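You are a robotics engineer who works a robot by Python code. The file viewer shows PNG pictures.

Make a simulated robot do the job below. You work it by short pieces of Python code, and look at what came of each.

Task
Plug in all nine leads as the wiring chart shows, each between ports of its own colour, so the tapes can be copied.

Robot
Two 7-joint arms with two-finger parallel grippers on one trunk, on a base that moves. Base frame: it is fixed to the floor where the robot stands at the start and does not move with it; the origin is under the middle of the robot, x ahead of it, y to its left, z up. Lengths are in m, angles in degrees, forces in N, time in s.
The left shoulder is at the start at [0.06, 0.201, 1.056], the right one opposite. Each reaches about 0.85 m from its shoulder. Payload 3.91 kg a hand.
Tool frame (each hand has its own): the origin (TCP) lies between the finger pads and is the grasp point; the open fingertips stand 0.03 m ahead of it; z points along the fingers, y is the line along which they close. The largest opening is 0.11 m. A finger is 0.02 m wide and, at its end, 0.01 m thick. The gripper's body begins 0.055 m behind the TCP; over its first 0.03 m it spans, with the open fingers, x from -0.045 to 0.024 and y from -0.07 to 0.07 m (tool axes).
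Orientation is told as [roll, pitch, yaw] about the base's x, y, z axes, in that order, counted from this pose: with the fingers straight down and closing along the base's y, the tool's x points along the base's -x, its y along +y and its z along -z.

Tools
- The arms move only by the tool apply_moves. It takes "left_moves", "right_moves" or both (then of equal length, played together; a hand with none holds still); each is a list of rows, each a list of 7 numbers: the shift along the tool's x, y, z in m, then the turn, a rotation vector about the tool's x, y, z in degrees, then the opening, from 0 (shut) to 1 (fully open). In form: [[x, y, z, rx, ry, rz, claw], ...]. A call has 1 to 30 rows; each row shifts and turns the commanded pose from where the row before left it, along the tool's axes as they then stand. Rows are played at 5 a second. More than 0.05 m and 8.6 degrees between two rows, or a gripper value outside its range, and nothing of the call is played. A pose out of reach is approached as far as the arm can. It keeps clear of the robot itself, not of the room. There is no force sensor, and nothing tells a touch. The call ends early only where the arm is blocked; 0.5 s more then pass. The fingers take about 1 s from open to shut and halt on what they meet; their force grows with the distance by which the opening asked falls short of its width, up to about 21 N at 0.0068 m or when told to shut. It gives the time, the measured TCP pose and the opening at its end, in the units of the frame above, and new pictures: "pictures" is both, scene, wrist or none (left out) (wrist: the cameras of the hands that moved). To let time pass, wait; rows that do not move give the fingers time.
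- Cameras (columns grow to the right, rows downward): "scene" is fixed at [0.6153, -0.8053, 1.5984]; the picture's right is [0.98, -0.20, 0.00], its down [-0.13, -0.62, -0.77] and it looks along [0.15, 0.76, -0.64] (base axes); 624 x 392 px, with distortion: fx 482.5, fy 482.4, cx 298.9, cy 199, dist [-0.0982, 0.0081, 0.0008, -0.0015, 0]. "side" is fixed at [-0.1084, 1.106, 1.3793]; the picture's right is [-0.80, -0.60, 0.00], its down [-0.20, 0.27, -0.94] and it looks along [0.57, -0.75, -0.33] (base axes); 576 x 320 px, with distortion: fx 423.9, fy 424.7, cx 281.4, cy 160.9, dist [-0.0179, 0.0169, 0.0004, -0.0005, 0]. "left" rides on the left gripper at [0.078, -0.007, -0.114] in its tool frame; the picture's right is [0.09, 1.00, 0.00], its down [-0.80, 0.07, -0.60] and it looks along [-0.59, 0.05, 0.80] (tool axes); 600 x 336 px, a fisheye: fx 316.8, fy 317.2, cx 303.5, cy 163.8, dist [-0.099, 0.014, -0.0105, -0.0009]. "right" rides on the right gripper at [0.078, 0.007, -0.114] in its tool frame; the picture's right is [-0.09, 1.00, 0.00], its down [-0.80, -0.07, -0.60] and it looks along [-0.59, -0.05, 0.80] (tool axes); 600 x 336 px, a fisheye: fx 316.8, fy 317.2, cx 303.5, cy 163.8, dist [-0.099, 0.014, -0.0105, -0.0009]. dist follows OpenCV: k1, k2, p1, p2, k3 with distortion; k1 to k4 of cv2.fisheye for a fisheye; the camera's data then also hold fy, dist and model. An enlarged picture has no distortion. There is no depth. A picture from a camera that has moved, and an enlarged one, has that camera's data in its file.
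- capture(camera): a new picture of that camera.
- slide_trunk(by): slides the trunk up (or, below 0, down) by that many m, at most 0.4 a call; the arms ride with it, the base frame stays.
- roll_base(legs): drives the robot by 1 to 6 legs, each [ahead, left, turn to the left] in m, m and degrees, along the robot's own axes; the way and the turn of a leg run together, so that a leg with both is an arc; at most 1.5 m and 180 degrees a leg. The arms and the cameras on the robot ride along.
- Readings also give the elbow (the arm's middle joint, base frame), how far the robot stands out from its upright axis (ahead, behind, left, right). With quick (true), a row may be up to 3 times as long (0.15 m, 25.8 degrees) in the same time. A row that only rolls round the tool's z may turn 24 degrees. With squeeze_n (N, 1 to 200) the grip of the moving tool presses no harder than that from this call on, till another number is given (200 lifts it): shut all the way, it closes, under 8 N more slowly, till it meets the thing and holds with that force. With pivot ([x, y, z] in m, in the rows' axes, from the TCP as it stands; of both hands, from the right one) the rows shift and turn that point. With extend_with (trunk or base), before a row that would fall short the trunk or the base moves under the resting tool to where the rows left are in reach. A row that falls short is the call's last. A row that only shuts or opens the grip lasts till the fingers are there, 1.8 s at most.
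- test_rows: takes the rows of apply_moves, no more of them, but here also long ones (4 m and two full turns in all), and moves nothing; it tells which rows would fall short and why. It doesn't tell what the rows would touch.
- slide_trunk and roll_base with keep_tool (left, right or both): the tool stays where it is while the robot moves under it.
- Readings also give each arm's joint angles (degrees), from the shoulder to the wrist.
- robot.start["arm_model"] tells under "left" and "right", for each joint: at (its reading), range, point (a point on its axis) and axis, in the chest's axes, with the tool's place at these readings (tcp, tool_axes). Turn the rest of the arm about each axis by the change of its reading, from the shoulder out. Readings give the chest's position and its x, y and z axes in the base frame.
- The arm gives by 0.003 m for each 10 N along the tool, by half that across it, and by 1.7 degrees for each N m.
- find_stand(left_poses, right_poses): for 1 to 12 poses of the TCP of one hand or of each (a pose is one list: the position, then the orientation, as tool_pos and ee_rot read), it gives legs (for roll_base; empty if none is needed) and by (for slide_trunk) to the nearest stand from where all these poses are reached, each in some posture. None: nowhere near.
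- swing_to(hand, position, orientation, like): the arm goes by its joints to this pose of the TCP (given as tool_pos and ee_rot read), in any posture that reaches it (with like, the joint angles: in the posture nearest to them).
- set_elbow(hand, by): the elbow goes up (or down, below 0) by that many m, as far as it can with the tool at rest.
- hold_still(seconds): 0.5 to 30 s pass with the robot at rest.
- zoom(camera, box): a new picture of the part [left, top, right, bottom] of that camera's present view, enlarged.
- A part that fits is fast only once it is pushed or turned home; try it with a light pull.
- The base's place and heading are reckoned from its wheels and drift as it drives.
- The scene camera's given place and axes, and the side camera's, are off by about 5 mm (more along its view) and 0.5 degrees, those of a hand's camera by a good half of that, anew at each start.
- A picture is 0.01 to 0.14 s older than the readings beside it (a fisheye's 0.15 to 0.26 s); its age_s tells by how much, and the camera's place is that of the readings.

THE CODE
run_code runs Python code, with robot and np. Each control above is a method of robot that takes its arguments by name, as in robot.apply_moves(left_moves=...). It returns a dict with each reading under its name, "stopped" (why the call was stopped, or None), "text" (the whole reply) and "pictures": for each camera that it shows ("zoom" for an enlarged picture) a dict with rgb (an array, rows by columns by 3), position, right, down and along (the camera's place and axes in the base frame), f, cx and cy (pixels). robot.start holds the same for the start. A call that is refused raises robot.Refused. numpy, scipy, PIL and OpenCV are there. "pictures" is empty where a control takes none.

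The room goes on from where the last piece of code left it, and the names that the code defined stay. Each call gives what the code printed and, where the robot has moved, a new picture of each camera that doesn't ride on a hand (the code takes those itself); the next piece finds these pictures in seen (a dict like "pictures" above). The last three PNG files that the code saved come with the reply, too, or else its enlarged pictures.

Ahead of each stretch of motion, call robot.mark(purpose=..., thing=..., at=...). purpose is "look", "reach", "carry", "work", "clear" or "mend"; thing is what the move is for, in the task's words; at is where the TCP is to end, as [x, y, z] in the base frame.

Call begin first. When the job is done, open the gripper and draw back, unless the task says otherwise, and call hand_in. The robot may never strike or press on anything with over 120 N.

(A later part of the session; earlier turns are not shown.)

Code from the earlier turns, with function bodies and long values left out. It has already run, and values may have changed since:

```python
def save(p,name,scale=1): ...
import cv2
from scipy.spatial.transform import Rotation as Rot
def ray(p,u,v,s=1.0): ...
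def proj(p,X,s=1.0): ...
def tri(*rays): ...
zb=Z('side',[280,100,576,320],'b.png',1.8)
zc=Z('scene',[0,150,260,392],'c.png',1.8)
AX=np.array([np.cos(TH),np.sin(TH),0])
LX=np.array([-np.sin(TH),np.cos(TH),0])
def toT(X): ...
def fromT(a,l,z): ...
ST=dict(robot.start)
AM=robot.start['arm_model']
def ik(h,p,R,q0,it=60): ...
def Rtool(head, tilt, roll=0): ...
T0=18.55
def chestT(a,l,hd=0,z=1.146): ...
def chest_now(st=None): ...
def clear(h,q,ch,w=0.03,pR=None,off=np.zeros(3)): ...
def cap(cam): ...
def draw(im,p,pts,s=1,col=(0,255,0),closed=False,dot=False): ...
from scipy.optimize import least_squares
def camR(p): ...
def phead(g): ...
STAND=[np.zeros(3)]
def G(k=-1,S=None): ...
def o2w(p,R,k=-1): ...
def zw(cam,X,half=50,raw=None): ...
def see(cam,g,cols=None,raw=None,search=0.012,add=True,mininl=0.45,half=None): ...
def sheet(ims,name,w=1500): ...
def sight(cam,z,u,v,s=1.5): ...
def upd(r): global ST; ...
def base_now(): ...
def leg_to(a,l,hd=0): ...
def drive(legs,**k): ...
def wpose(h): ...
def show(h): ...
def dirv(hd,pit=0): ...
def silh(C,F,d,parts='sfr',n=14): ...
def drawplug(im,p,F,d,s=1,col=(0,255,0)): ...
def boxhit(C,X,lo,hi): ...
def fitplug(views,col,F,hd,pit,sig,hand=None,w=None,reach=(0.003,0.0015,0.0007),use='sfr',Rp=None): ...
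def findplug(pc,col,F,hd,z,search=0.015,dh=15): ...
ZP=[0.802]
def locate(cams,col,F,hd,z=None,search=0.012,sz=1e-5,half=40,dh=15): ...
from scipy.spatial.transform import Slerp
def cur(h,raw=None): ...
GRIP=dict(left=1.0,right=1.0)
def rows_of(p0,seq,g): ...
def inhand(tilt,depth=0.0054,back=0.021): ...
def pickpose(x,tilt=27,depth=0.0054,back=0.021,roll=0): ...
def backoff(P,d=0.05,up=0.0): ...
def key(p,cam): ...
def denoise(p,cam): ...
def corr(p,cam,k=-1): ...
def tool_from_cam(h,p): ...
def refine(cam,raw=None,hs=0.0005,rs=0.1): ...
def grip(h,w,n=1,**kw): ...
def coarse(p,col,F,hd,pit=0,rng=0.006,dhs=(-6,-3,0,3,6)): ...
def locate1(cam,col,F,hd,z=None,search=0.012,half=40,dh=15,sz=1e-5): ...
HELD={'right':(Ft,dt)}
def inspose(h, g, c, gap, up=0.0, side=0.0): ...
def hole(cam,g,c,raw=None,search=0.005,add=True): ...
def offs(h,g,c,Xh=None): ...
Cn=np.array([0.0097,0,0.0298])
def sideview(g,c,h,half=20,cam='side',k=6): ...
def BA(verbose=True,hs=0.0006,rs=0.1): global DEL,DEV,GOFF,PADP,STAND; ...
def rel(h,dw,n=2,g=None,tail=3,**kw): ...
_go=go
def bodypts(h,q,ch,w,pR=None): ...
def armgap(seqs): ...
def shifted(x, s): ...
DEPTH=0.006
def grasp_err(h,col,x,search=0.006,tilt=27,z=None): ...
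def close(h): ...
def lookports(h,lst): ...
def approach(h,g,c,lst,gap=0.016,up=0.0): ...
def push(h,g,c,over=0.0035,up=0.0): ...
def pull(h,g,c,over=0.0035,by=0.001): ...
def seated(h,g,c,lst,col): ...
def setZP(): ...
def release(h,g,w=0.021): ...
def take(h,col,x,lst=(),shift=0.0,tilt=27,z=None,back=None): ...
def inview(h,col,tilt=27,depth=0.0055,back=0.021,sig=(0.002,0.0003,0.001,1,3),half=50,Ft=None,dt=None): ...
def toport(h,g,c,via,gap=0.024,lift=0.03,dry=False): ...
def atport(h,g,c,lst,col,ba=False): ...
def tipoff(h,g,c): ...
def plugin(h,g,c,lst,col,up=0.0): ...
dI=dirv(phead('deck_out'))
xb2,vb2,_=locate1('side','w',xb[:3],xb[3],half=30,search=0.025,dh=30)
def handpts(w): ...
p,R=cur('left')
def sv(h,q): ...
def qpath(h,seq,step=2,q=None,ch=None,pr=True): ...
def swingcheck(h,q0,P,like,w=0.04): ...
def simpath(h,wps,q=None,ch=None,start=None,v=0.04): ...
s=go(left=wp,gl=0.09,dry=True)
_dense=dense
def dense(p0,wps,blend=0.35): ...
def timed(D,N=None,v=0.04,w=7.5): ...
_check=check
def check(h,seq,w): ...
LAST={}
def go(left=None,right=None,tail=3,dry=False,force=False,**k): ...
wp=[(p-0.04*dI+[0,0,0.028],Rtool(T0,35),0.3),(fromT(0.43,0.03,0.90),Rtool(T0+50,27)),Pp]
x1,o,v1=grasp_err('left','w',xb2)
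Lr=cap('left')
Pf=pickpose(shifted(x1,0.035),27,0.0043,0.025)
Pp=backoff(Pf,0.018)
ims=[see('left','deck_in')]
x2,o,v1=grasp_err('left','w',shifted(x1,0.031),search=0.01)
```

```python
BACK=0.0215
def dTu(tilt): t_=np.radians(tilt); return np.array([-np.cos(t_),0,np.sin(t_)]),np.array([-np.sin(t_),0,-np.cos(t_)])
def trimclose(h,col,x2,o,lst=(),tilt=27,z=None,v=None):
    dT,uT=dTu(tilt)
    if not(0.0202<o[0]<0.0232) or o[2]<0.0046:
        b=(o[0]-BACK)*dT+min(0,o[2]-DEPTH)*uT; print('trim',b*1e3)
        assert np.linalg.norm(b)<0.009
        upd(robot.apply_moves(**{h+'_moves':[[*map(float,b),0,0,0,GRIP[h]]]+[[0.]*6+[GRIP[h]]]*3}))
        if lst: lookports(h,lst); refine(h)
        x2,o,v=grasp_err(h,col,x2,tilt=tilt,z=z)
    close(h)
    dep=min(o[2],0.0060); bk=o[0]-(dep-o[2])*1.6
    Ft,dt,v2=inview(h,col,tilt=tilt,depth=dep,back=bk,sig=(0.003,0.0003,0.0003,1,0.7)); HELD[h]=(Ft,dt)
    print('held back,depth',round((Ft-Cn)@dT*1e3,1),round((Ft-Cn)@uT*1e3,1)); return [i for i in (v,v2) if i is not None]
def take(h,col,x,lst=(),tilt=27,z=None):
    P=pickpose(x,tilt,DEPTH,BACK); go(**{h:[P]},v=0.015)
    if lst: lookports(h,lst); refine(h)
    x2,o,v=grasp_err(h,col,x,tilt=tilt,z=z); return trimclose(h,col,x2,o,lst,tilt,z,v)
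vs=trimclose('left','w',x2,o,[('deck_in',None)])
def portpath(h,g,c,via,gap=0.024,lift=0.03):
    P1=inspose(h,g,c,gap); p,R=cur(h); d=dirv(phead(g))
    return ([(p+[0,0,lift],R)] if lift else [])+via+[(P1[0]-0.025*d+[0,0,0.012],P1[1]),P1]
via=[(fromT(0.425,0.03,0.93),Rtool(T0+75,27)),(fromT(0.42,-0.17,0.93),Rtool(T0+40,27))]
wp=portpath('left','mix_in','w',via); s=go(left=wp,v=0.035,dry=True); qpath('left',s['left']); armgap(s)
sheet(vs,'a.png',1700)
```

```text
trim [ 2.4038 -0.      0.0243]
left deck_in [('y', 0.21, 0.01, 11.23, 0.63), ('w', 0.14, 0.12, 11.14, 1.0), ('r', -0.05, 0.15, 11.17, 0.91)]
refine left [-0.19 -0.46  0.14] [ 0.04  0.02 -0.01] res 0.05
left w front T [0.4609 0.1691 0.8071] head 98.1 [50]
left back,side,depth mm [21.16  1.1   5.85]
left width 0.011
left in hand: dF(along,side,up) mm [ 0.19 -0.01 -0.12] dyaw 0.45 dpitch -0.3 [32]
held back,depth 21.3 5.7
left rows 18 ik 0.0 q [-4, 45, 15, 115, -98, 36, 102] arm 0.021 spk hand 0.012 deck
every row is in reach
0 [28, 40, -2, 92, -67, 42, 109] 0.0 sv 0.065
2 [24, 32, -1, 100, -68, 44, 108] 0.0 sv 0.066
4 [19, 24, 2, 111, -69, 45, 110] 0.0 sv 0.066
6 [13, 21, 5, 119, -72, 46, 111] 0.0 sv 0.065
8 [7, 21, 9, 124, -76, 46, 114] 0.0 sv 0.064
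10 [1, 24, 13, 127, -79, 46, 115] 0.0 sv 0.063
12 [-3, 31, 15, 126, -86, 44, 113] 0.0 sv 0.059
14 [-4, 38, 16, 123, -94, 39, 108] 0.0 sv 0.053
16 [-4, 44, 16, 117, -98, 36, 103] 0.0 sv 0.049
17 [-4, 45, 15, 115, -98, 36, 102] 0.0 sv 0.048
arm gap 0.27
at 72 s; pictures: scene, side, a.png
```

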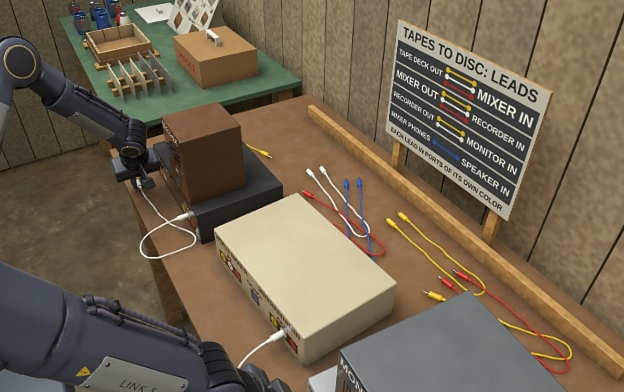

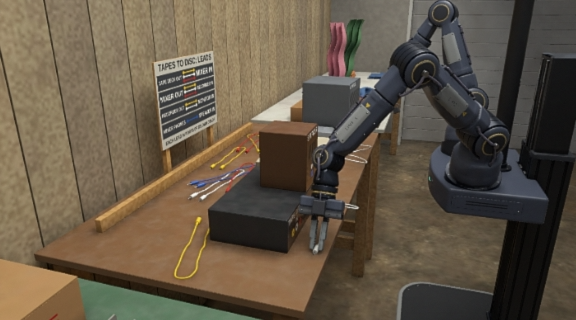

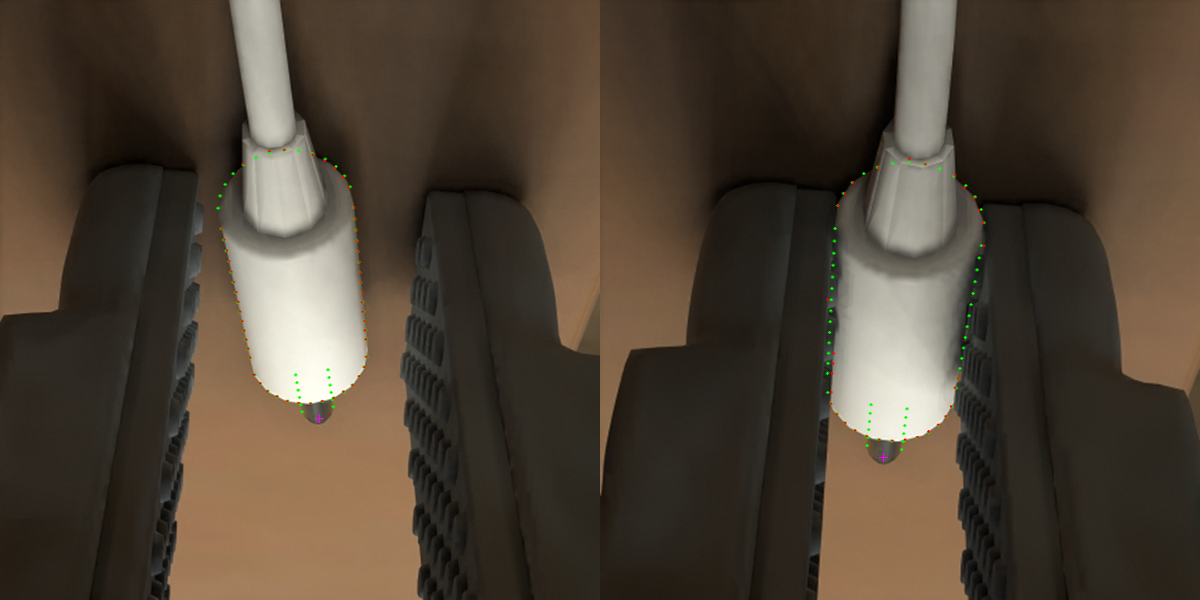

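```python
def toport(h,g,c,wp,v=0.035):
    robot.mark(purpose='carry',thing={'w':'white','y':'yellow','r':'red','b':'blue'}[c]+' lead to '+g,at=wp[-1][0].round(3).tolist())
    return go(**{h:wp},v=v)
via=[(fromT(0.35,0.06,0.89),Rtool(T0+85,27)),(fromT(0.335,-0.10,0.91),Rtool(T0+70,27)),(fromT(0.41,-0.25,0.90),Rtool(T0+30,27))]
wp=portpath('left','mix_in','w',via); s=go(left=wp,v=0.035,dry=True); qpath('left',s['left'],4)
r=toport('left','mix_in','w',wp)
LST=[('mix_ph',None),('deck_out','r'),('mix_in','yr'),('mix_out','y')]
ims=atport('left','mix_in','w',LST,'w')
sheet(ims+[sideview('mix_in','w','left',25,k=4),sideview('mix_in','w','left',50,'scene',k=4)],'a.png',1700)
```

```text
left rows 21 ik 0.0 q [-4, 45, 15, 115, -97, 35, 102] arm 0.021 spk hand 0.012 deck
every row is in reach
0 [28, 40, -2, 92, -67, 42, 109] 0.0 sv 0.065
4 [22, 24, -4, 118, -76, 39, 121] 0.0 sv 0.056
8 [8, 18, 3, 135, -80, 47, 136] 0.0 sv 0.062
12 [-5, 27, 13, 134, -81, 50, 135] 0.0 sv 0.066
16 [-8, 37, 17, 126, -91, 45, 119] 0.0 sv 0.06
20 [-4, 45, 15, 115, -97, 35, 102] 0.0 sv 0.048
left rows 21 ik 0.0 q [-4, 45, 15, 115, -97, 35, 102] arm 0.021 spk hand 0.012 deck
left err mm [-0.9  0.9  1.6] deg [-0.16  0.15 -0.06]
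left T [ 0.4969 -0.2765  0.8632] rpy [ -0.1 -27.1  22.6] w 0.0111 q [-4.2, 44.5, 14.9, 115.6, -97.4, 35.5, 101.9] chest z 1.0559 t 77.3
left mix_in w hole off right,up mm -1.09 1.56 r 2.26 q 1.0
left mix_ph [('b', -1.22, 1.41, 11.08, 1.0)]
left deck_out [('r', -1.78, 1.8, 11.09, 1.0)]
left mix_in [('r', -1.21, 1.49, 11.1, 0.56)]
left mix_out [('y', -1.13, 1.32, 11.03, 1.0)]
refine left [ 0.55 -0.58 -1.53] [-0.14 -0.   -0.07] res 0.11
left in hand: dF(along,side,up) mm [-0.1   0.04 -0.07] dyaw 0.4 dpitch 0.0 [26]
left tip to port: along -10.39 left 0.11 up 1.77 | yaw 0.27 pitch 0.02
at 77 s; pictures: scene, side, a.png
```

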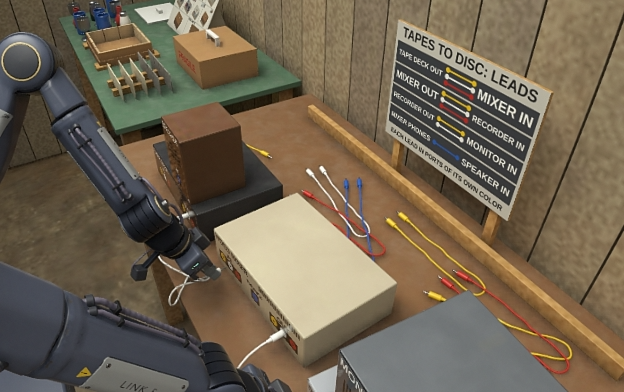

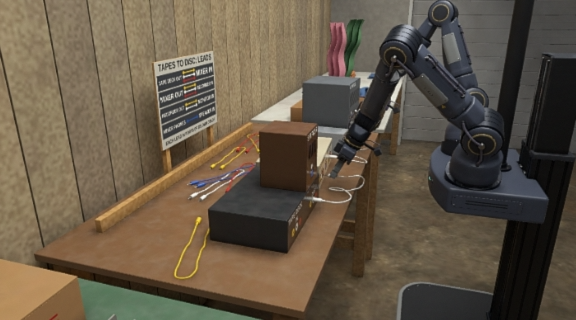

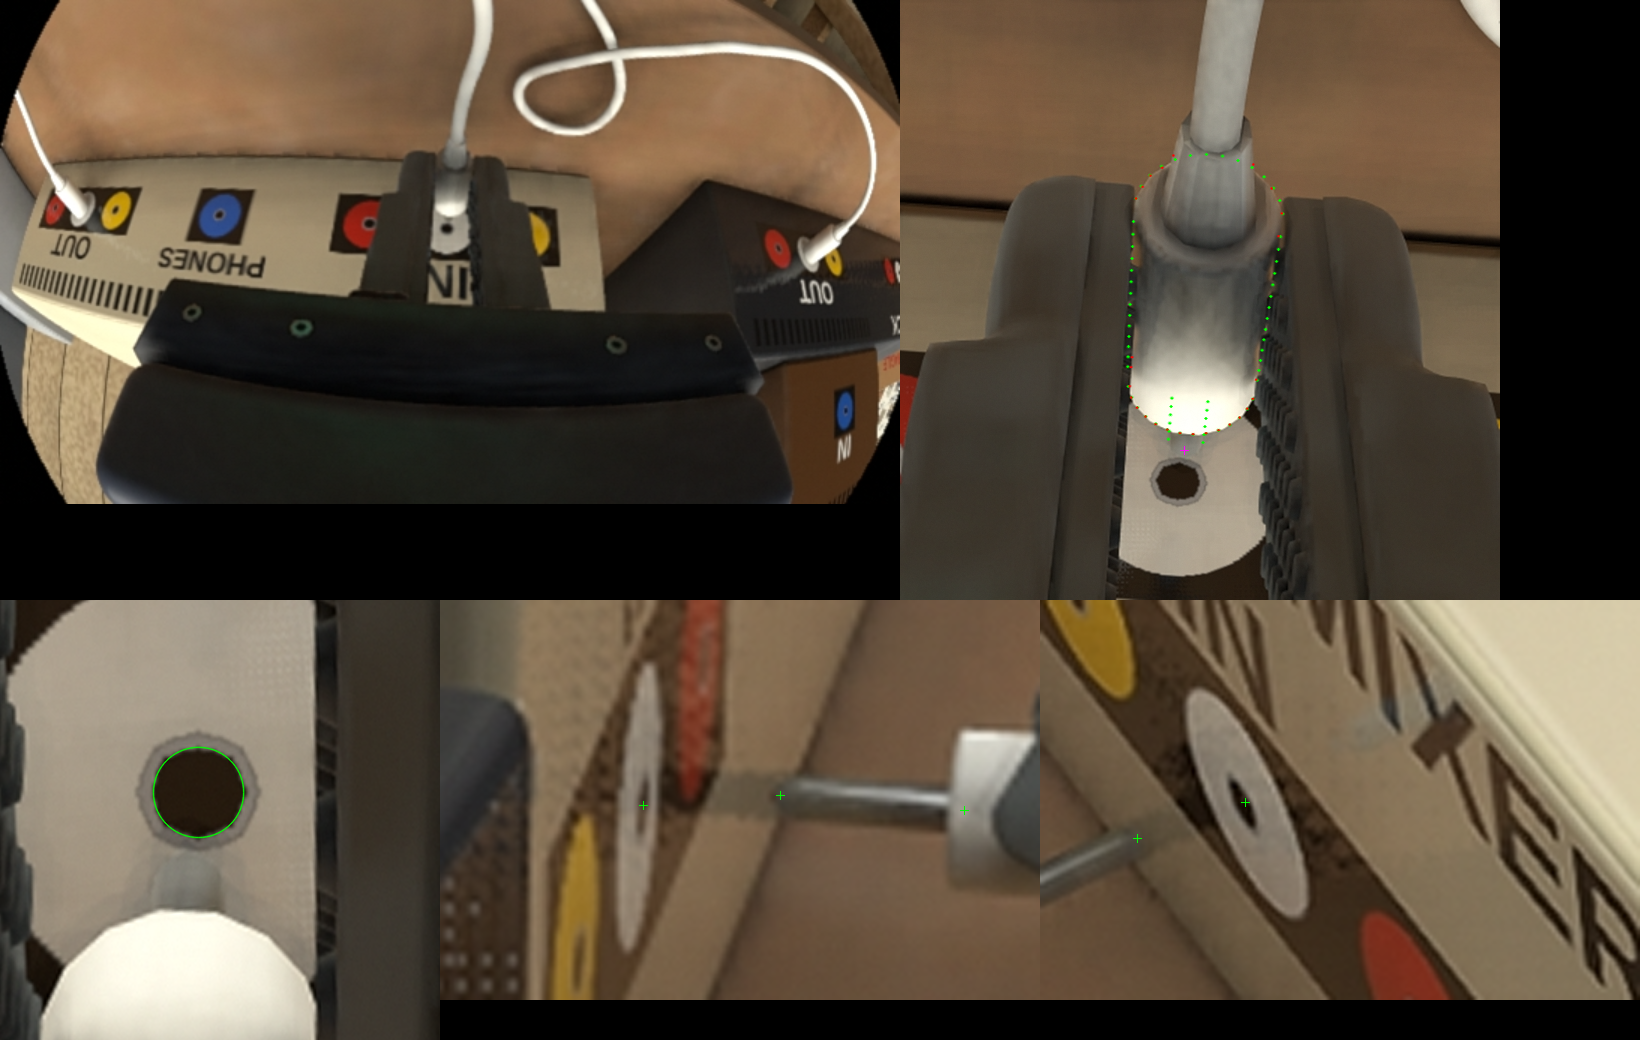

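```python
def plugin(h,g,c,lst,col,up=0.0001):
    P2=inspose(h,g,c,0.0168,up); p,R=cur(h); Ft,dt=HELD[h]
    if np.degrees(Rot.from_matrix(P2[1]@R.T).magnitude())<0.6: P2=(P2[0]+P2[1]@(Ft+0.007*dt)-R@(Ft+0.007*dt),R)
    go(**{h:[P2]},N=2); Xh,q,hv=hole(h,g,c); lookports(h,lst); refine(h,hs=0.0008); offs(h,g,c); e=tipoff(h,g,c)
    if np.hypot(e[1],e[2]-up)>0.0009 or e[0]>-0.0002: print('NOT CENTRED'); return False,[hv]
    return finish(h,g,c,lst,col,up,[hv])
def finish(h,g,c,lst,col,up=0.0001,ims=[]):
    push(h,g,c,up=up); gap,v=seated(h,g,c,lst,col)
    if gap<-0.0009: print('NOT HOME'); return False,ims+[v]
    pull(h,g,c); gap,v2=seated(h,g,c,lst,col); return gap>-0.0009,ims+[v,v2]
ok,ims=plugin('left','mix_in','w',LST,'w'); print(ok)
sheet(ims+[sideview('mix_in','w','left',25,k=4),sideview('mix_in','w','left',50,'scene',k=4)],'a.png',1700)
```

```text
left rows 2 ik 0.0001 q [-4, 45, 15, 114, -97, 35, 100] arm 0.074 mix hand 0.032 mix
left err mm [ 0.9 -0.1  0.4] deg [0.   0.23 0.07]
left T [ 0.5056 -0.2774  0.8621] rpy [ -0.1 -27.1  22.6] w 0.0111 q [-3.9, 45.2, 14.7, 114.0, -96.5, 35.2, 100.2] chest z 1.0559 t 78.4
left mix_in w hole off right,up mm 0.02 1.6 r 2.28 q 0.86
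left mix_ph [('b', -0.6, 1.61, 11.03, 1.0)]
left deck_out [('r', 0.04, 1.8, 11.07, 1.0)]
left mix_in [('y', 0.12, 1.57, 11.05, 0.4), ('r', -0.21, 1.58, 11.04, 0.62)]
left mix_out [('y', -0.87, 1.59, 10.97, 1.0)]
refine left [-0.46  0.15 -1.26] [-0.1   0.01 -0.1 ] res 0.11
left tip to port: along -2.13 left 0.14 up 0.11 | yaw 0.33 pitch -0.06
left mix_ph [('b', -1.68, 0.39, 11.07, 1.0)]
left deck_out [('r', -1.78, 1.43, 11.08, 1.0)]
left mix_in [('y', -1.38, 0.88, 11.03, 0.64), ('r', -1.49, 0.65, 11.05, 0.8)]
left mix_out [('y', -1.71, 0.15, 11.02, 1.0)]
refine left [ 0.39 -0.97 -0.68] [-0.24 -0.07 -0.04] res 0.14
left in hand: dF(along,side,up) mm [ 0.05  0.09 -0.02] dyaw 0.02 dpitch 0.07 [24]
left SEAT -0.05 (home ~ +0.1, short ~ -2) | along -0.1 left -0.17 up 0.03 pitch -0.45
left mix_ph [('b', -1.73, 0.29, 11.02, 1.0)]
left deck_out [('r', -0.77, 0.81, 11.04, 1.0)]
left mix_in [('y', -0.91, 0.47, 11.02, 0.67), ('r', -1.25, 0.39, 11.01, 0.8)]
left mix_out [('y', -2.03, 0.16, 10.98, 1.0)]
refine left [-0.2  -0.97 -0.09] [-0.14 -0.05 -0.06] res 0.15
left in hand: dF(along,side,up) mm [ 0.07  0.08 -0.01] dyaw 0.01 dpitch 0.07 [24]
left SEAT -0.05 (home ~ +0.1, short ~ -2) | along -0.07 left -0.17 up 0.01 pitch -0.03
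True
at 81 s; pictures: scene, side, a.png
```

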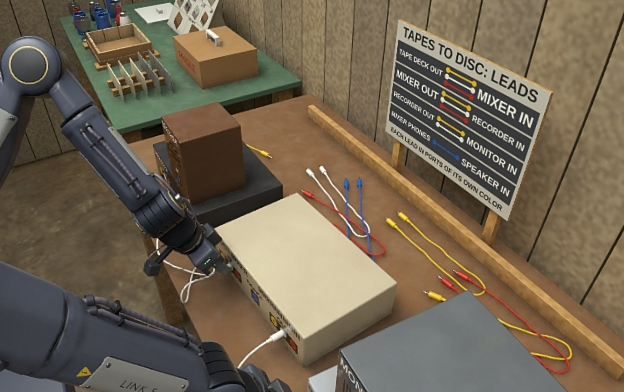

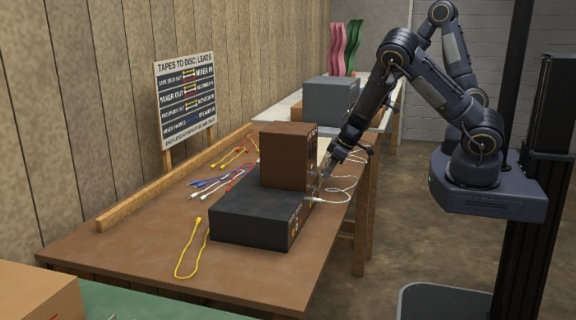

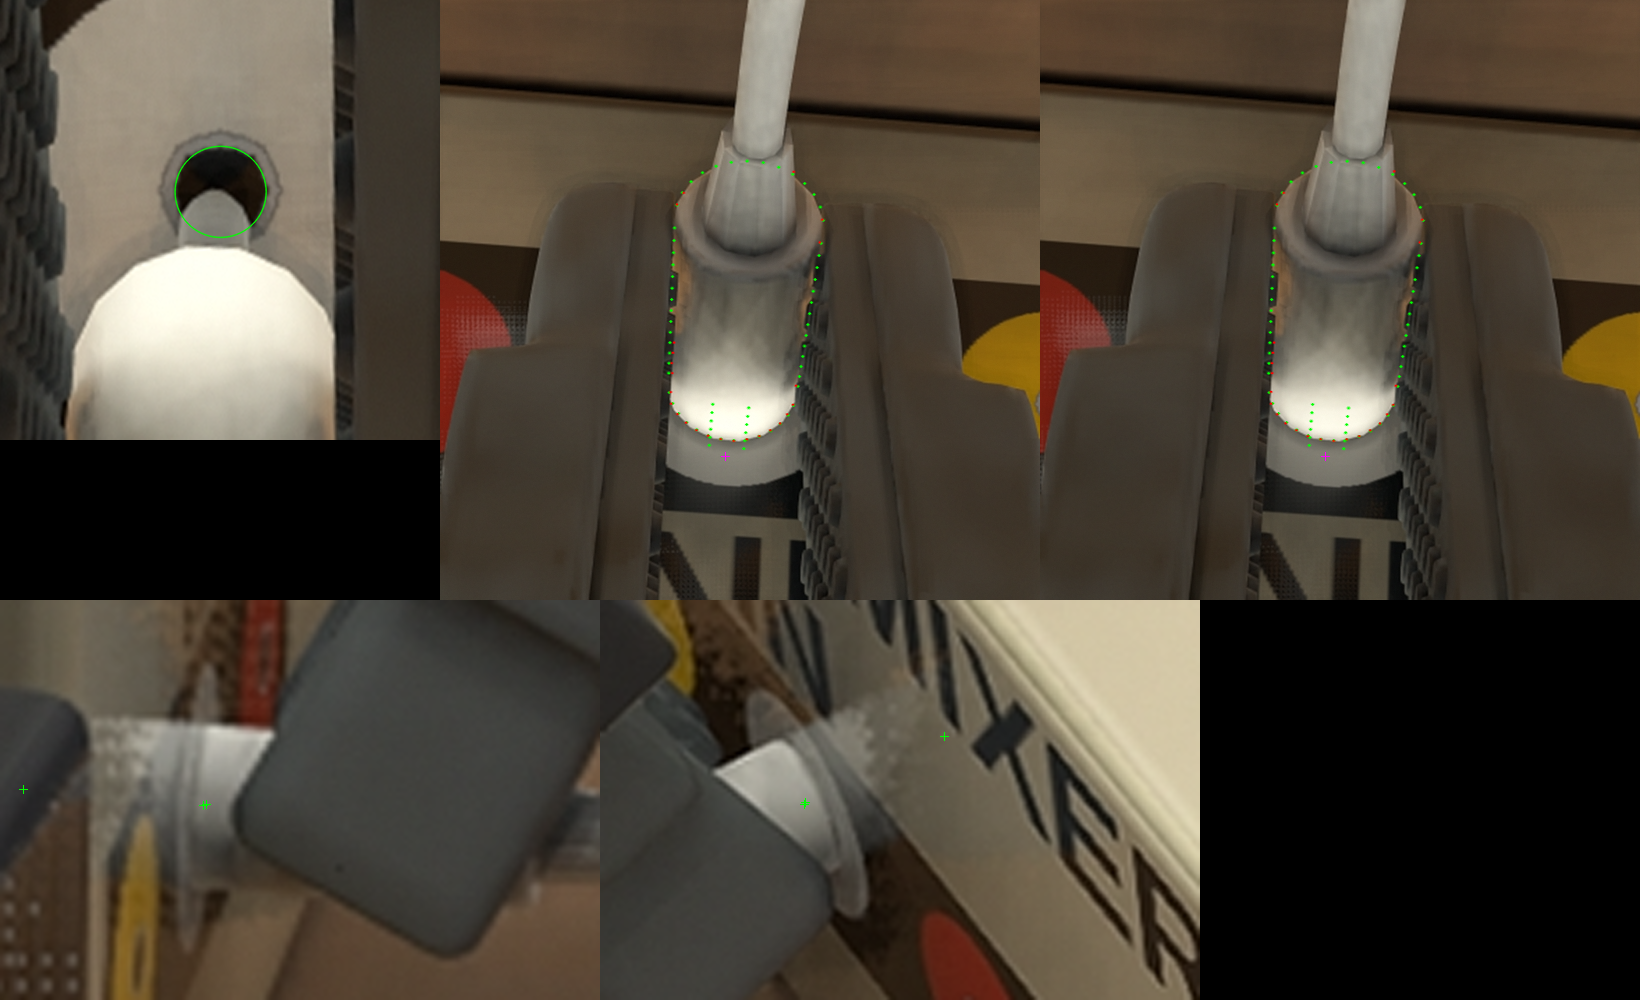

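```python
_=BA(); setZP(); print(ZP)
guess=dict(Y1f=('y',0.833,0.095,-55),W3f=('w',0.938,-0.028,72),W3n=('w',0.895,-0.026,84),Bf=('b',0.99,-0.137,57),Bn=('b',0.955,-0.123,55),R1f=('r',0.842,-0.108,108),Y2f=('y',0.996,-0.303,88),Y2n=('y',0.955,-0.305,88),R2f=('r',0.99,-0.52,105),R2n=('r',0.948,-0.535,92),Y3f=('y',0.89,-0.535,120))
PLUG={}; ims=[]
for k,(c,a,l,hd) in guess.items():
    print(k,end=' '); x,v,_=locate1('scene',c,fromT(a,l,ZP[0]),T0+hd,half=40,search=0.016,dh=24); PLUG[k]=x; v=v[90:300,190:430].copy(); cv2.putText(v,k,(5,15),0,0.5,(255,255,255),1); ims.append(v)
sheet(ims,'a.png',1500)
```

```text
cost 84.3 n 255 rms mm {'left': 0.04, 'right': 0.05, 'scene': 0.08, 'side': 0.55} noise [0.53 0.88 0.54] [0.08 0.04 0.05] pad [ 9.5851  0.9525 -0.2573]
left [1.08 1.19 1.54] [ 0.16 -0.1   0.1 ]
right [-1.48 -1.37 -6.39] [-0.02  0.26  0.09]
scene [-1.23 -0.08 -1.24] [ 0.12 -0.13  0.43]
side [ 0.42 -2.22  2.3 ] [0.02 0.07 0.26]
deck [ 0.527  -0.0709  0.8363] -0.1
spk [ 0.5272 -0.0488  0.9314] 0.0
mix [ 0.5478 -0.2738  0.8364] 4.51
rec [ 0.5316 -0.6788  0.8363] -3.56
mon [ 0.5276 -0.7602  0.9292] -3.2
{'deck_in': -0.1801, 'mix_ph': 0.1033, 'mix_out': 0.2065, 'rec_out': 0.1353} stand [ 0.001  -0.0036 -0.0006]
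[np.float64(0.8071481035075497)]
Y1f scene y front T [0.8282 0.0934 0.8071] head -73.6 [29]
W3f scene w front T [ 0.9281 -0.0356  0.8071] head 80.5 [49]
W3n scene w front T [ 0.8892 -0.0286  0.8071] head 87.2 [45]
Bf scene b front T [ 0.9862 -0.1372  0.8071] head 57.2 [52]
Bn scene b front T [ 0.9523 -0.1237  0.8071] head 57.8 [46]
R1f scene r front T [ 0.8322 -0.1059  0.8071] head 105.2 [52]
Y2f scene y front T [ 0.9925 -0.3032  0.8071] head 91.6 [52]
Y2n scene y front T [ 0.9526 -0.3051  0.8071] head 91.7 [51]
R2f scene r front T [ 0.9771 -0.5219  0.8071] head 105.7 [50]
R2n scene r front T [ 0.9349 -0.5196  0.8071] head 95.5 [50]
Y3f scene y front T [ 0.8828 -0.5337  0.8071] head 119.9 [50]
at 81 s; pictures: a.png
```

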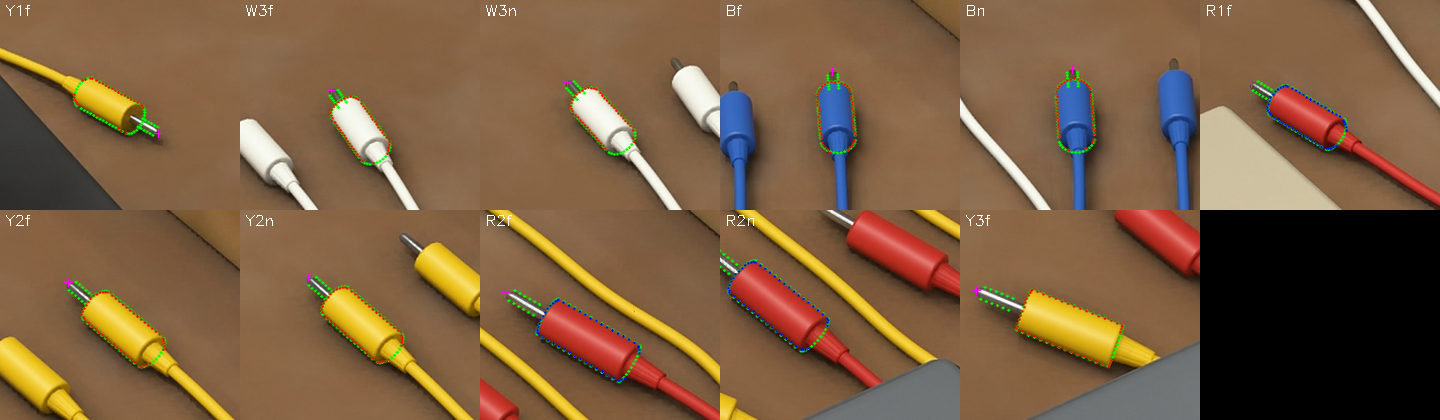

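```python
zA=corr(robot.zoom(camera='side',box=[390,110,576,260])['pictures']['zoom'],'side')
zB=corr(robot.zoom(camera='scene',box=[0,200,200,392])['pictures']['zoom'],'scene')
ch=o2w(*chest_now()); im=cv2.resize(zA['rgb'],None,fx=2.4,fy=2.4,interpolation=cv2.INTER_CUBIC); im=np.clip(im*1.5,0,255).astype(np.uint8)
for z,col in((-0.14,(0,255,0)),(-0.24,(255,0,0))):
    draw(im,zA,[ch[0]+ch[1]@np.array([x,y,z]) for x,y in((-0.125,0.25),(0.125,0.25),(0.175,0.125),(0.19,0),(0.175,-0.125))],2.4,col)
save(im,'a.png'); save(zB,'b.png',1.5)
```

```text
at 81 s; pictures: a.png, b.png
```

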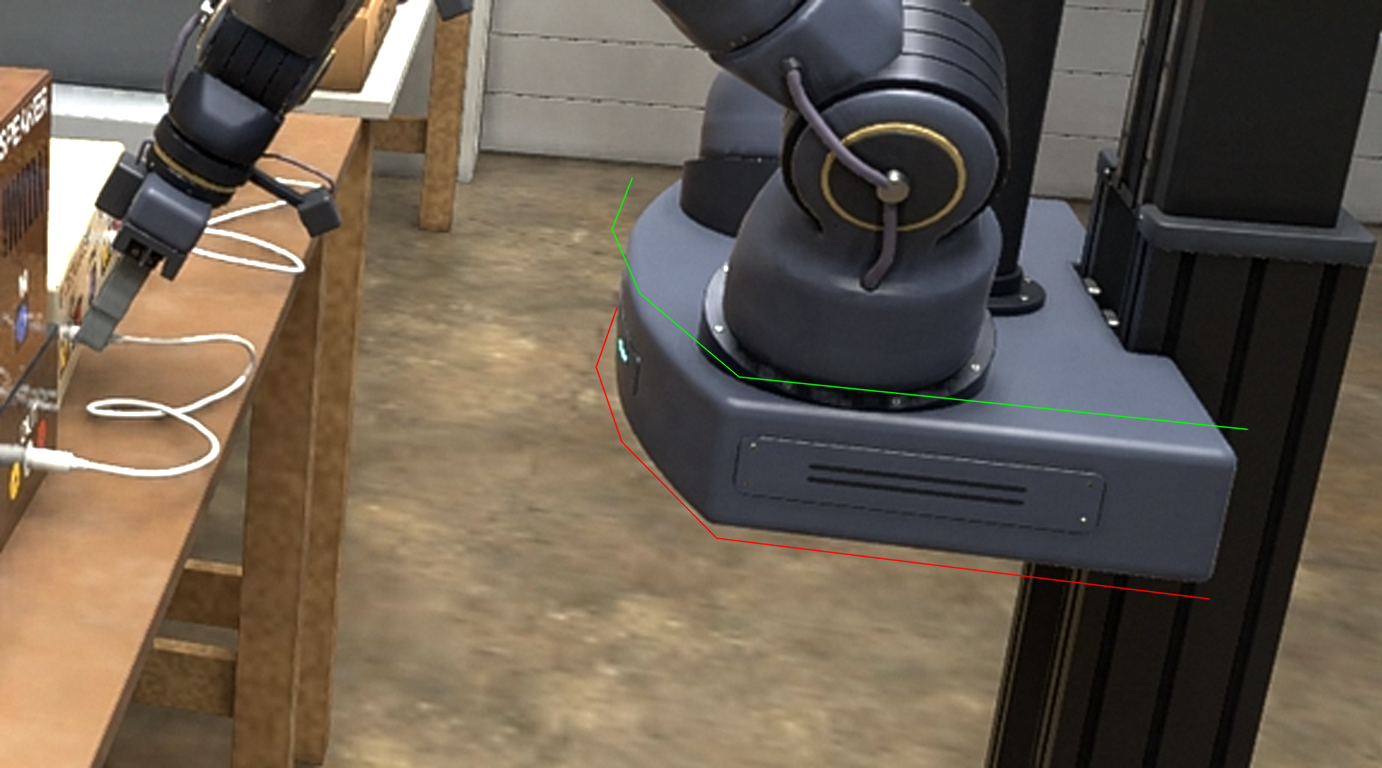

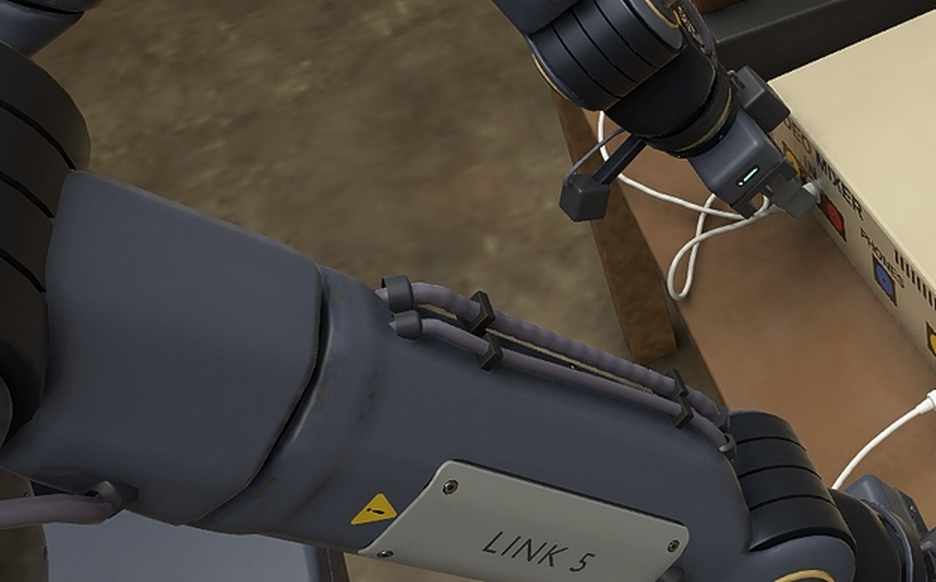

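```python
ch0=chest_now(robot.start); zb0=corr(zb,'side')
def inch(r,c): return c[1].T@(r[0]-c[0]),c[1].T@r[1]
for a,b in(((637,440),(711,522)),((972,553),(1208,581)),((656,400),(754,444)),((882,495),(1083,519))):
    print(tri(inch(ray(zb0,*a,1.8),ch0),inch(ray(zA,*b,2.4),ch)))
print(tri(inch(ray(corr(zc,'scene'),227,262,1.8),ch0),inch(ray(zA,623,350,2.4),ch)))
def wristd(h,ch,x,tilt=27,roll=0):
    P=pickpose(x,tilt,DEPTH,BACK,roll); W=P[0]-0.205*P[1][:,2]; S=ch[0]+ch[1]@np.array([0.0586,0.2014*(1 if h=='left' else -1),0]); return np.linalg.norm(W-S),toT(W)
for k,x in PLUG.items(): print(k,wristd('left',chestT(0.33,-0.4),x)[1].round(3))
```

```text
(array([ 0.1277,  0.2355, -0.2368]), [0.0005, 0.0005])
(array([-0.1262,  0.2369, -0.2351]), [0.0008, 0.0008])
(array([ 0.112 ,  0.2533, -0.1796]), [0.0013, 0.0013])
(array([-0.061 ,  0.2389, -0.2081]), [0.0012, 0.0012])
(array([ 0.1776,  0.0594, -0.2036]), [0.0007, 0.0007])
Y1f [0.794 0.208 1.015]
W3f [ 0.908 -0.153  1.015]
W3n [ 0.883 -0.148  1.015]
Bf [ 0.922 -0.238  1.015]
Bn [ 0.889 -0.225  1.015]
R1f [ 0.863 -0.221  1.015]
Y2f [ 0.996 -0.423  1.015]
Y2n [ 0.956 -0.425  1.015]
R2f [ 1.009 -0.637  1.015]
R2n [ 0.946 -0.639  1.015]
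Y3f [ 0.942 -0.637  1.015]
at 81 s; pictures: none, as the robot has not moved
```

```python
def sim(h,wps,q,ch,start,w=0.03,v=0.04,pr=True):
    D=dense(start,wps); N=timed(D,None,v); seq=timed(D,N*2,v); q=np.array(q,float); ms=9;E=0;dq=0;A=[];H=[]; lim=0; rg=np.array(AM[h]['range'])
    for p_,R_,u in seq:
        q2,e=ik(h,ch[1].T@(p_-ch[0]),ch[1].T@R_,q); dq=max(dq,np.abs(q2-q).max()); q=q2; ms=min(ms,sv(h,q)); E=max(E,e); a,b=clear(h,q,ch,w,(p_,R_)); A.append(a);H.append(b)
    if pr: print(h,'q',np.round(q).astype(int).tolist(),'err',round(E,3),'minsv',round(ms,3),'endsv',round(sv(h,q),3),'dq',round(dq,1),'N',N,'arm',float(min(A)[0]),min(A)[1],'hand',float(min(H)[0]),min(H)[1])
    return q,wps[-1][:2]
def carry(P,c0,c1): return c1[0]+c1[1]@(c0[1].T@(P[0]-c0[0])),c1[1]@c0[1].T@P[1]
TP=lambda a,l,z,hd,tilt=27:(fromT(a,l,z),Rtool(T0+hd,tilt))
c0=o2w(*chest_now()); c1=chestT(0.25,-0.05); c2=chestT(0.0,-0.05)
pl,pr_=cur('left'),cur('right'); ql,qr=ST['left_joint angles'],ST['right_joint angles']
wl=[(pl[0]-0.035*pl[1][:,2],pl[1],0.6),TP(0.45,-0.17,1.04,-35,20)]; wr=[TP(0.45,-0.53,0.98,45,20)]
ql,Pl=sim('left',wl,ql,c0,pl); qr,Pr=sim('right',wr,qr,c0,pr_)
Pl,Pr=carry(Pl,c0,c1),carry(Pr,c0,c1); print(toT(Pl[0]),toT(Pr[0]))
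Gl=pickpose(shifted(PLUG['Y1f'],0.004),27,DEPTH,BACK); Gr=pickpose(PLUG['R1f'],27,DEPTH,BACK)
ql,Pl=sim('left',[TP(0.81,0.16,0.99,-70),backoff(Gl,0.035),Gl],ql,c1,Pl,0.034); qr,Pr=sim('right',[TP(0.84,-0.17,0.99,100),backoff(Gr,0.035),Gr],qr,c1,Pr,0.034)
ql,Pl=sim('left',[(Gl[0]+[0,0,0.1],Gl[1]),TP(0.80,0.15,1.2,-35,45),TP(0.72,0.14,1.44,0,80)],ql,c1,Pl); qr,Pr=sim('right',[(Gr[0]+[0,0,0.1],Gr[1]),TP(0.87,-0.25,1.2,50,50),TP(0.86,-0.33,1.42,10,80),TP(0.72,-0.38,1.44,0,80)],qr,c1,Pr)
Pl,Pr=carry(Pl,c1,c2),carry(Pr,c1,c2); print(toT(Pl[0]),toT(Pr[0]))
HELD['right']=inhand(27,DEPTH,BACK); HL=HELD['left']
I1=inspose('left','deck_out','y',0.024); I2=inspose('right','mix_in','r',0.024)
ql,Pl=sim('left',[TP(0.38,0.10,1.15,0,45),TP(0.42,-0.02,0.90,0),I1],ql,c2,Pl); qr,Pr=sim('right',[TP(0.40,-0.38,1.15,0,45),TP(0.44,-0.32,0.90,4),I2],qr,c2,Pr)
```

```text
left q [40, 12, 48, 111, -25, 49, -17] err 0.0 minsv 0.049 endsv 0.067 dq 9.0 N 10 arm 0.064 mix hand 0.017 mix
right q [-10, 17, -3, 116, -11, 34, -31] err 0.0 minsv 0.037 endsv 0.063 dq 2.4 N 9 arm 0.075 mon hand 0.053 mon
[0.6876 0.1578 1.1321] [ 0.6832 -0.2022  1.0721]
left q [34, 73, 38, 77, -47, 40, -59] err 0.0 minsv 0.069 endsv 0.074 dq 4.0 N 11 arm 0.026 deck hand 0.007 deck
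right q [9, 77, 15, 57, -12, 54, -101] err 0.0 minsv 0.064 endsv 0.074 dq 5.0 N 14 arm 0.052 mix hand 0.027 table
left q [56, -32, 54, 106, 31, 13, -26] err 0.0 minsv 0.022 endsv 0.066 dq 12.7 N 18 arm 0.029 deck hand 0.009 deck
right q [20, -18, 12, 102, 20, 16, -36] err 0.0 minsv 0.016 endsv 0.037 dq 6.3 N 24 arm 0.055 mix hand 0.033 table
[0.47 0.14 1.44] [ 0.47 -0.38  1.44]
left q [128, -72, 146, 107, 3, -5, 33] err 0.01 minsv 0.043 endsv 0.086 dq 7.8 N 19 arm 0.058 spk hand 0.036 spk
right q [-12, 57, -36, 111, -49, -18, 41] err 0.0 minsv 0.004 endsv 0.043 dq 36.1 N 18 arm 0.079 mix hand 0.039 mix
at 81 s; pictures: none, as the robot has not moved
```

```python
def trial(hl,hr,ll,lr,pr=True):
    ql,qr=ST['left_joint angles'],ST['right_joint angles']
    ql,Pl=sim('left',wl,ql,c0,pl); qr,Pr=sim('right',wr,qr,c0,pr_)
    Pl,Pr=carry(Pl,c0,c1),carry(Pr,c0,c1)
    ql,Pl=sim('left',[TP(0.81,0.16,0.99,-70),backoff(Gl,0.035),Gl],ql,c1,Pl,0.034); qr,Pr=sim('right',[TP(0.84,-0.17,0.99,100),backoff(Gr,0.035),Gr],qr,c1,Pr,0.034)
    ql,Pl=sim('left',[(Gl[0]+[0,0,0.1],Gl[1])]+hl,ql,c1,Pl); qr,Pr=sim('right',[(Gr[0]+[0,0,0.1],Gr[1])]+hr,qr,c1,Pr)
    Pl,Pr=carry(Pl,c1,c2),carry(Pr,c1,c2); print(toT(Pl[0]),toT(Pr[0]))
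    ql,Pl=sim('left',ll+[I1],ql,c2,Pl); qr,Pr=sim('right',lr+[I2],qr,c2,Pr)
wl=[(pl[0]-0.035*pl[1][:,2],pl[1],0.6),TP(0.47,-0.17,1.04,-10,27)]
trial([TP(0.88,0.15,1.2,-35,55),TP(0.95,0.125,1.53,0,100)],[TP(0.89,-0.25,1.2,50,55),TP(0.95,-0.36,1.53,0,100)],
      [TP(0.60,0.12,1.36,0,85),TP(0.47,0.08,1.12,0,50),TP(0.44,-0.02,0.90,0)],[TP(0.60,-0.37,1.36,0,85),TP(0.47,-0.37,1.12,0,50),TP(0.45,-0.32,0.90,4)])
```

```text
left q [25, 10, 35, 115, -38, 38, 19] err 0.0 minsv 0.049 endsv 0.056 dq 6.9 N 9 arm 0.063 mix hand 0.017 mix
right q [-10, 17, -3, 116, -11, 34, -31] err 0.0 minsv 0.037 endsv 0.063 dq 2.4 N 9 arm 0.075 mon hand 0.053 mon
left q [34, 73, 38, 77, -47, 40, -59] err 0.0 minsv 0.055 endsv 0.074 dq 4.5 N 15 arm 0.026 deck hand 0.007 deck
right q [9, 77, 15, 57, -12, 54, -101] err 0.0 minsv 0.064 endsv 0.074 dq 5.0 N 14 arm 0.052 mix hand 0.027 table
left q [-47, 34, -55, 61, -21, -3, 29] err 0.0 minsv 0.02 endsv 0.038 dq 11.6 N 21 arm 0.029 deck hand 0.009 deck
right q [0, 23, 3, 57, 29, 0, -51] err 0.0 minsv 0.022 endsv 0.022 dq 5.8 N 22 arm 0.055 mix hand 0.034 table
[0.7   0.125 1.53 ] [ 0.7  -0.36  1.53]
left q [-52, 72, -34, 107, -3, -5, 40] err 0.0 minsv 0.039 endsv 0.086 dq 4.5 N 22 arm 0.059 spk hand 0.036 spk
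right q [13, 49, -2, 111, 32, -13, -57] err 0.0 minsv 0.006 endsv 0.049 dq 10.8 N 21 arm 0.079 mix hand 0.039 mix
at 81 s; pictures: none, as the robot has not moved
```

```python
release('left','mix_in',0.022)
robot.mark(purpose='reach',thing='red lead behind the mixer and yellow lead behind the tape deck',at=Gl[0].round(3).tolist())
s=go(left=wl,right=wr,dry=True); armgap(s)
r=go(left=wl,right=wr,gl=0.034,gr=0.034,tail=0)
r=upd(robot.slide_trunk(by=0.09)); print(ST['chest position'],ST['trunk travel left (down, up)'])
r=drive([leg_to(0.25,-0.05)]); r=upd(robot.hold_still(seconds=0.5)); show('left'); show('right')
L=cap('left');Rr=cap('right'); sheet([cv2.resize(x['rgb'],None,fx=1.4,fy=1.4) for x in (L,Rr)],'a.png',1700)
```

```text
left width 0.022
left rows 9 ik 0.0001 q [25, 9, 34, 115, -38, 38, 19] arm 0.067 mix hand 0.019 mix
right rows 9 ik 0.0 q [-10, 17, -3, 116, -12, 34, -31] arm 0.076 mon hand 0.053 mon
every row is in reach
arm gap 0.244
left rows 9 ik 0.0001 q [25, 9, 34, 115, -38, 38, 19] arm 0.067 mix hand 0.019 mix
right rows 9 ik 0.0 q [-10, 17, -3, 116, -12, 34, -31] arm 0.076 mon hand 0.053 mon
left err mm [-2.1  0.7  1.1] deg [-0.12  0.18  0.37]
left T [ 0.4682 -0.1687  1.0411] rpy [ -0.1 -26.8   9. ] w 0.0342 q [23.4, 8.9, 32.7, 114.8, -36.7, 37.8, 18.4] chest z 1.0569 t 85.7
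right err mm [-3.5 -1.6  4.2] deg [0.3  0.16 0.22]
right T [ 0.4462 -0.5304  0.9842] rpy [  0.3 -20.2  63.7] w 0.0339 q [-9.7, 16.1, -3.1, 116.4, -10.9, 34.4, -31.8] chest z 1.0569 t 85.7
[0.1339, -0.355, 1.1429] [-0.59, 0.0]
base [ 0.2533 -0.0497  0.    ] 0.62 t 90.3
left T [0.7065 0.1665 1.1317] rpy [ -0.2 -27.    8.9] w 0.0342 q [25.6, 8.9, 35.3, 114.5, -36.9, 38.5, 18.6] chest z 1.1434 t 90.8
right T [ 0.6832 -0.198   1.0732] rpy [  0.2 -20.2  63.4] w 0.0339 q [-8.8, 15.8, -1.6, 116.2, -11.6, 35.0, -30.9] chest z 1.1434 t 90.8
at 91 s; pictures: scene, side, a.png
```

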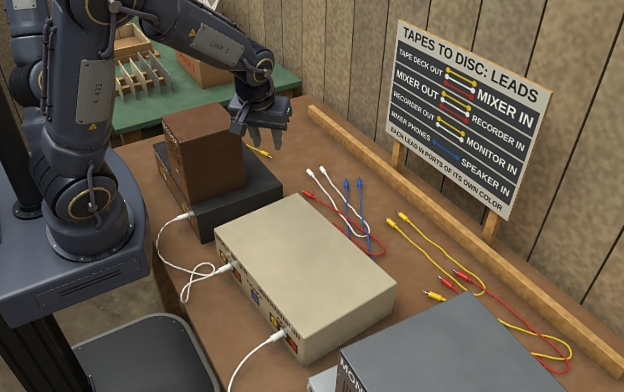

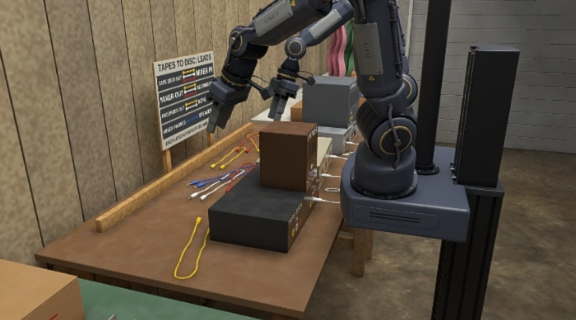

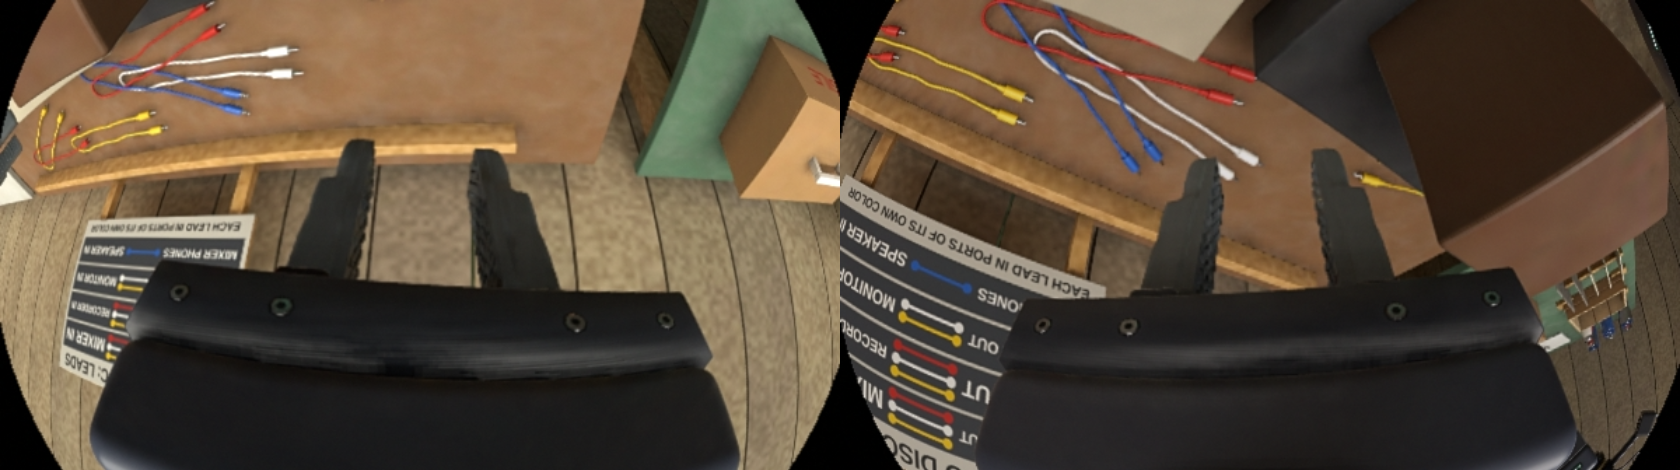

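```python
def restand(M,K):
    M,K=np.array(M)[:,:3],np.array(K)[:,:3]; s0=STAND[-1].copy(); g=G(); O=(M-g[1])@g[0]
    def f(s):
        gg=G(0,[s]); return np.r_[((O@gg[0].T+gg[1]-K)[:,:2]/0.001).ravel(),(s-s0)/[0.01,0.01,0.01]]
    r=least_squares(f,s0,loss='soft_l1',f_scale=1.5,x_scale=1e-3); STAND[-1]=r.x; print('stand',r.x,'res mm',r.fun[:-3].round(1)); p,h=base_now(); print('base',toT(p),round(h-T0,2))
def relocate(items,half=25,search=0.02):
    M=[];K=[];ims=[]
    for cam,k in items:
        x,v,_=locate1(cam,k[0].lower(),PLUG[k][:3],PLUG[k][3],half=half,search=search,dh=6); M.append(x); K.append(PLUG[k]); ims.append(cv2.resize(v,None,fx=0.5,fy=0.5))
    restand(M,K); return ims
ims=relocate([('right','R1f'),('right','Y2f'),('right','Y2n'),('right','W3n'),('right','Bn'),('left','W3f'),('left','R1f'),('left','Bf')],search=0.016)
sheet(ims,'a.png',1500)
raw=cap('right'); zz=[corr(zw('right',fromT(a,l,0.803),55,raw),'right') for a,l in((0.86,-0.15),(0.88,-0.32),(0.93,-0.15))]
def orthoT(pics,z,a0,a1,l0,l1,res=0.001,grid=0.05):
    as_=np.arange(a1,a0,-res); ls=np.arange(l1,l0,-res); Lg,Ag=np.meshgrid(ls,as_); P=np.outer(Ag.ravel(),AX)+np.outer(Lg.ravel(),LX)+[0,0,z]; out=np.zeros(Ag.shape+(3,),np.uint8)
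    for p in pics:
        uv=proj(p,P).reshape(Ag.shape+(2,)).astype(np.float32); h,w=p['rgb'].shape[:2]
        m=(uv[...,0]>=0)&(uv[...,0]<w-1)&(uv[...,1]>=0)&(uv[...,1]<h-1)&(((P-p['position'])@p['along']).reshape(Ag.shape)>0.02)
        out[m]=cv2.remap(p['rgb'],uv[...,0],uv[...,1],cv2.INTER_CUBIC)[m]
    for x in np.arange(np.ceil(a0/grid)*grid,a1,grid):
        r=int(round((a1-x)/res))
        if r<out.shape[0]: out[r,::6]=(0,255,255); cv2.putText(out,'%.2f'%x,(2,r-2),0,0.4,(0,255,255),1)
    for y in np.arange(np.ceil(l0/grid)*grid,l1,grid):
        c=int(round((l1-y)/res))
        if c<out.shape[1]: out[::6,c]=(0,255,255); cv2.putText(out,'%.2f'%y,(c+2,12),0,0.4,(0,255,255),1)
    return out
rawl=cap('left'); zl=[corr(zw('left',fromT(a,l,0.803),60,rawl),'left') for a,l in((0.86,-0.3),(0.86,-0.12))]
sheet([orthoT(zz,0.803,0.74,1.03,-0.46,0.0,0.0005),orthoT(zl,0.803,0.74,1.03,-0.46,0.0,0.0005)],'b.png',1900)
```

```text
right r front T [ 0.8283 -0.1063  0.8071] head 105.4 [50]
right y front T [ 0.9886 -0.3028  0.8071] head 89.8 [47]
right y front T [ 0.9485 -0.3047  0.8071] head 90.6 [43]
right w front T [ 0.8856 -0.0287  0.8071] head 86.6 [46]
right b front T [ 0.9484 -0.1233  0.8071] head 59.7 [44]
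left w front T [ 0.9244 -0.0337  0.8071] head 81.3 [48]
left r front T [ 0.8282 -0.1048  0.8071] head 105.7 [49]
left b front T [ 0.9833 -0.136   0.8071] head 53.8 [40]
stand [ 0.0047 -0.003  -0.0005] res mm [ 0.2 -1.  -0.1 -0.2 -0.2 -0.3  0.3 -0.6 -0.  -0.2 -0.3  1.2 -0.4  0.4  0.6  0.8]
base [ 0.257  -0.0504  0.    ] 0.62
at 91 s; pictures: a.png, b.png
```

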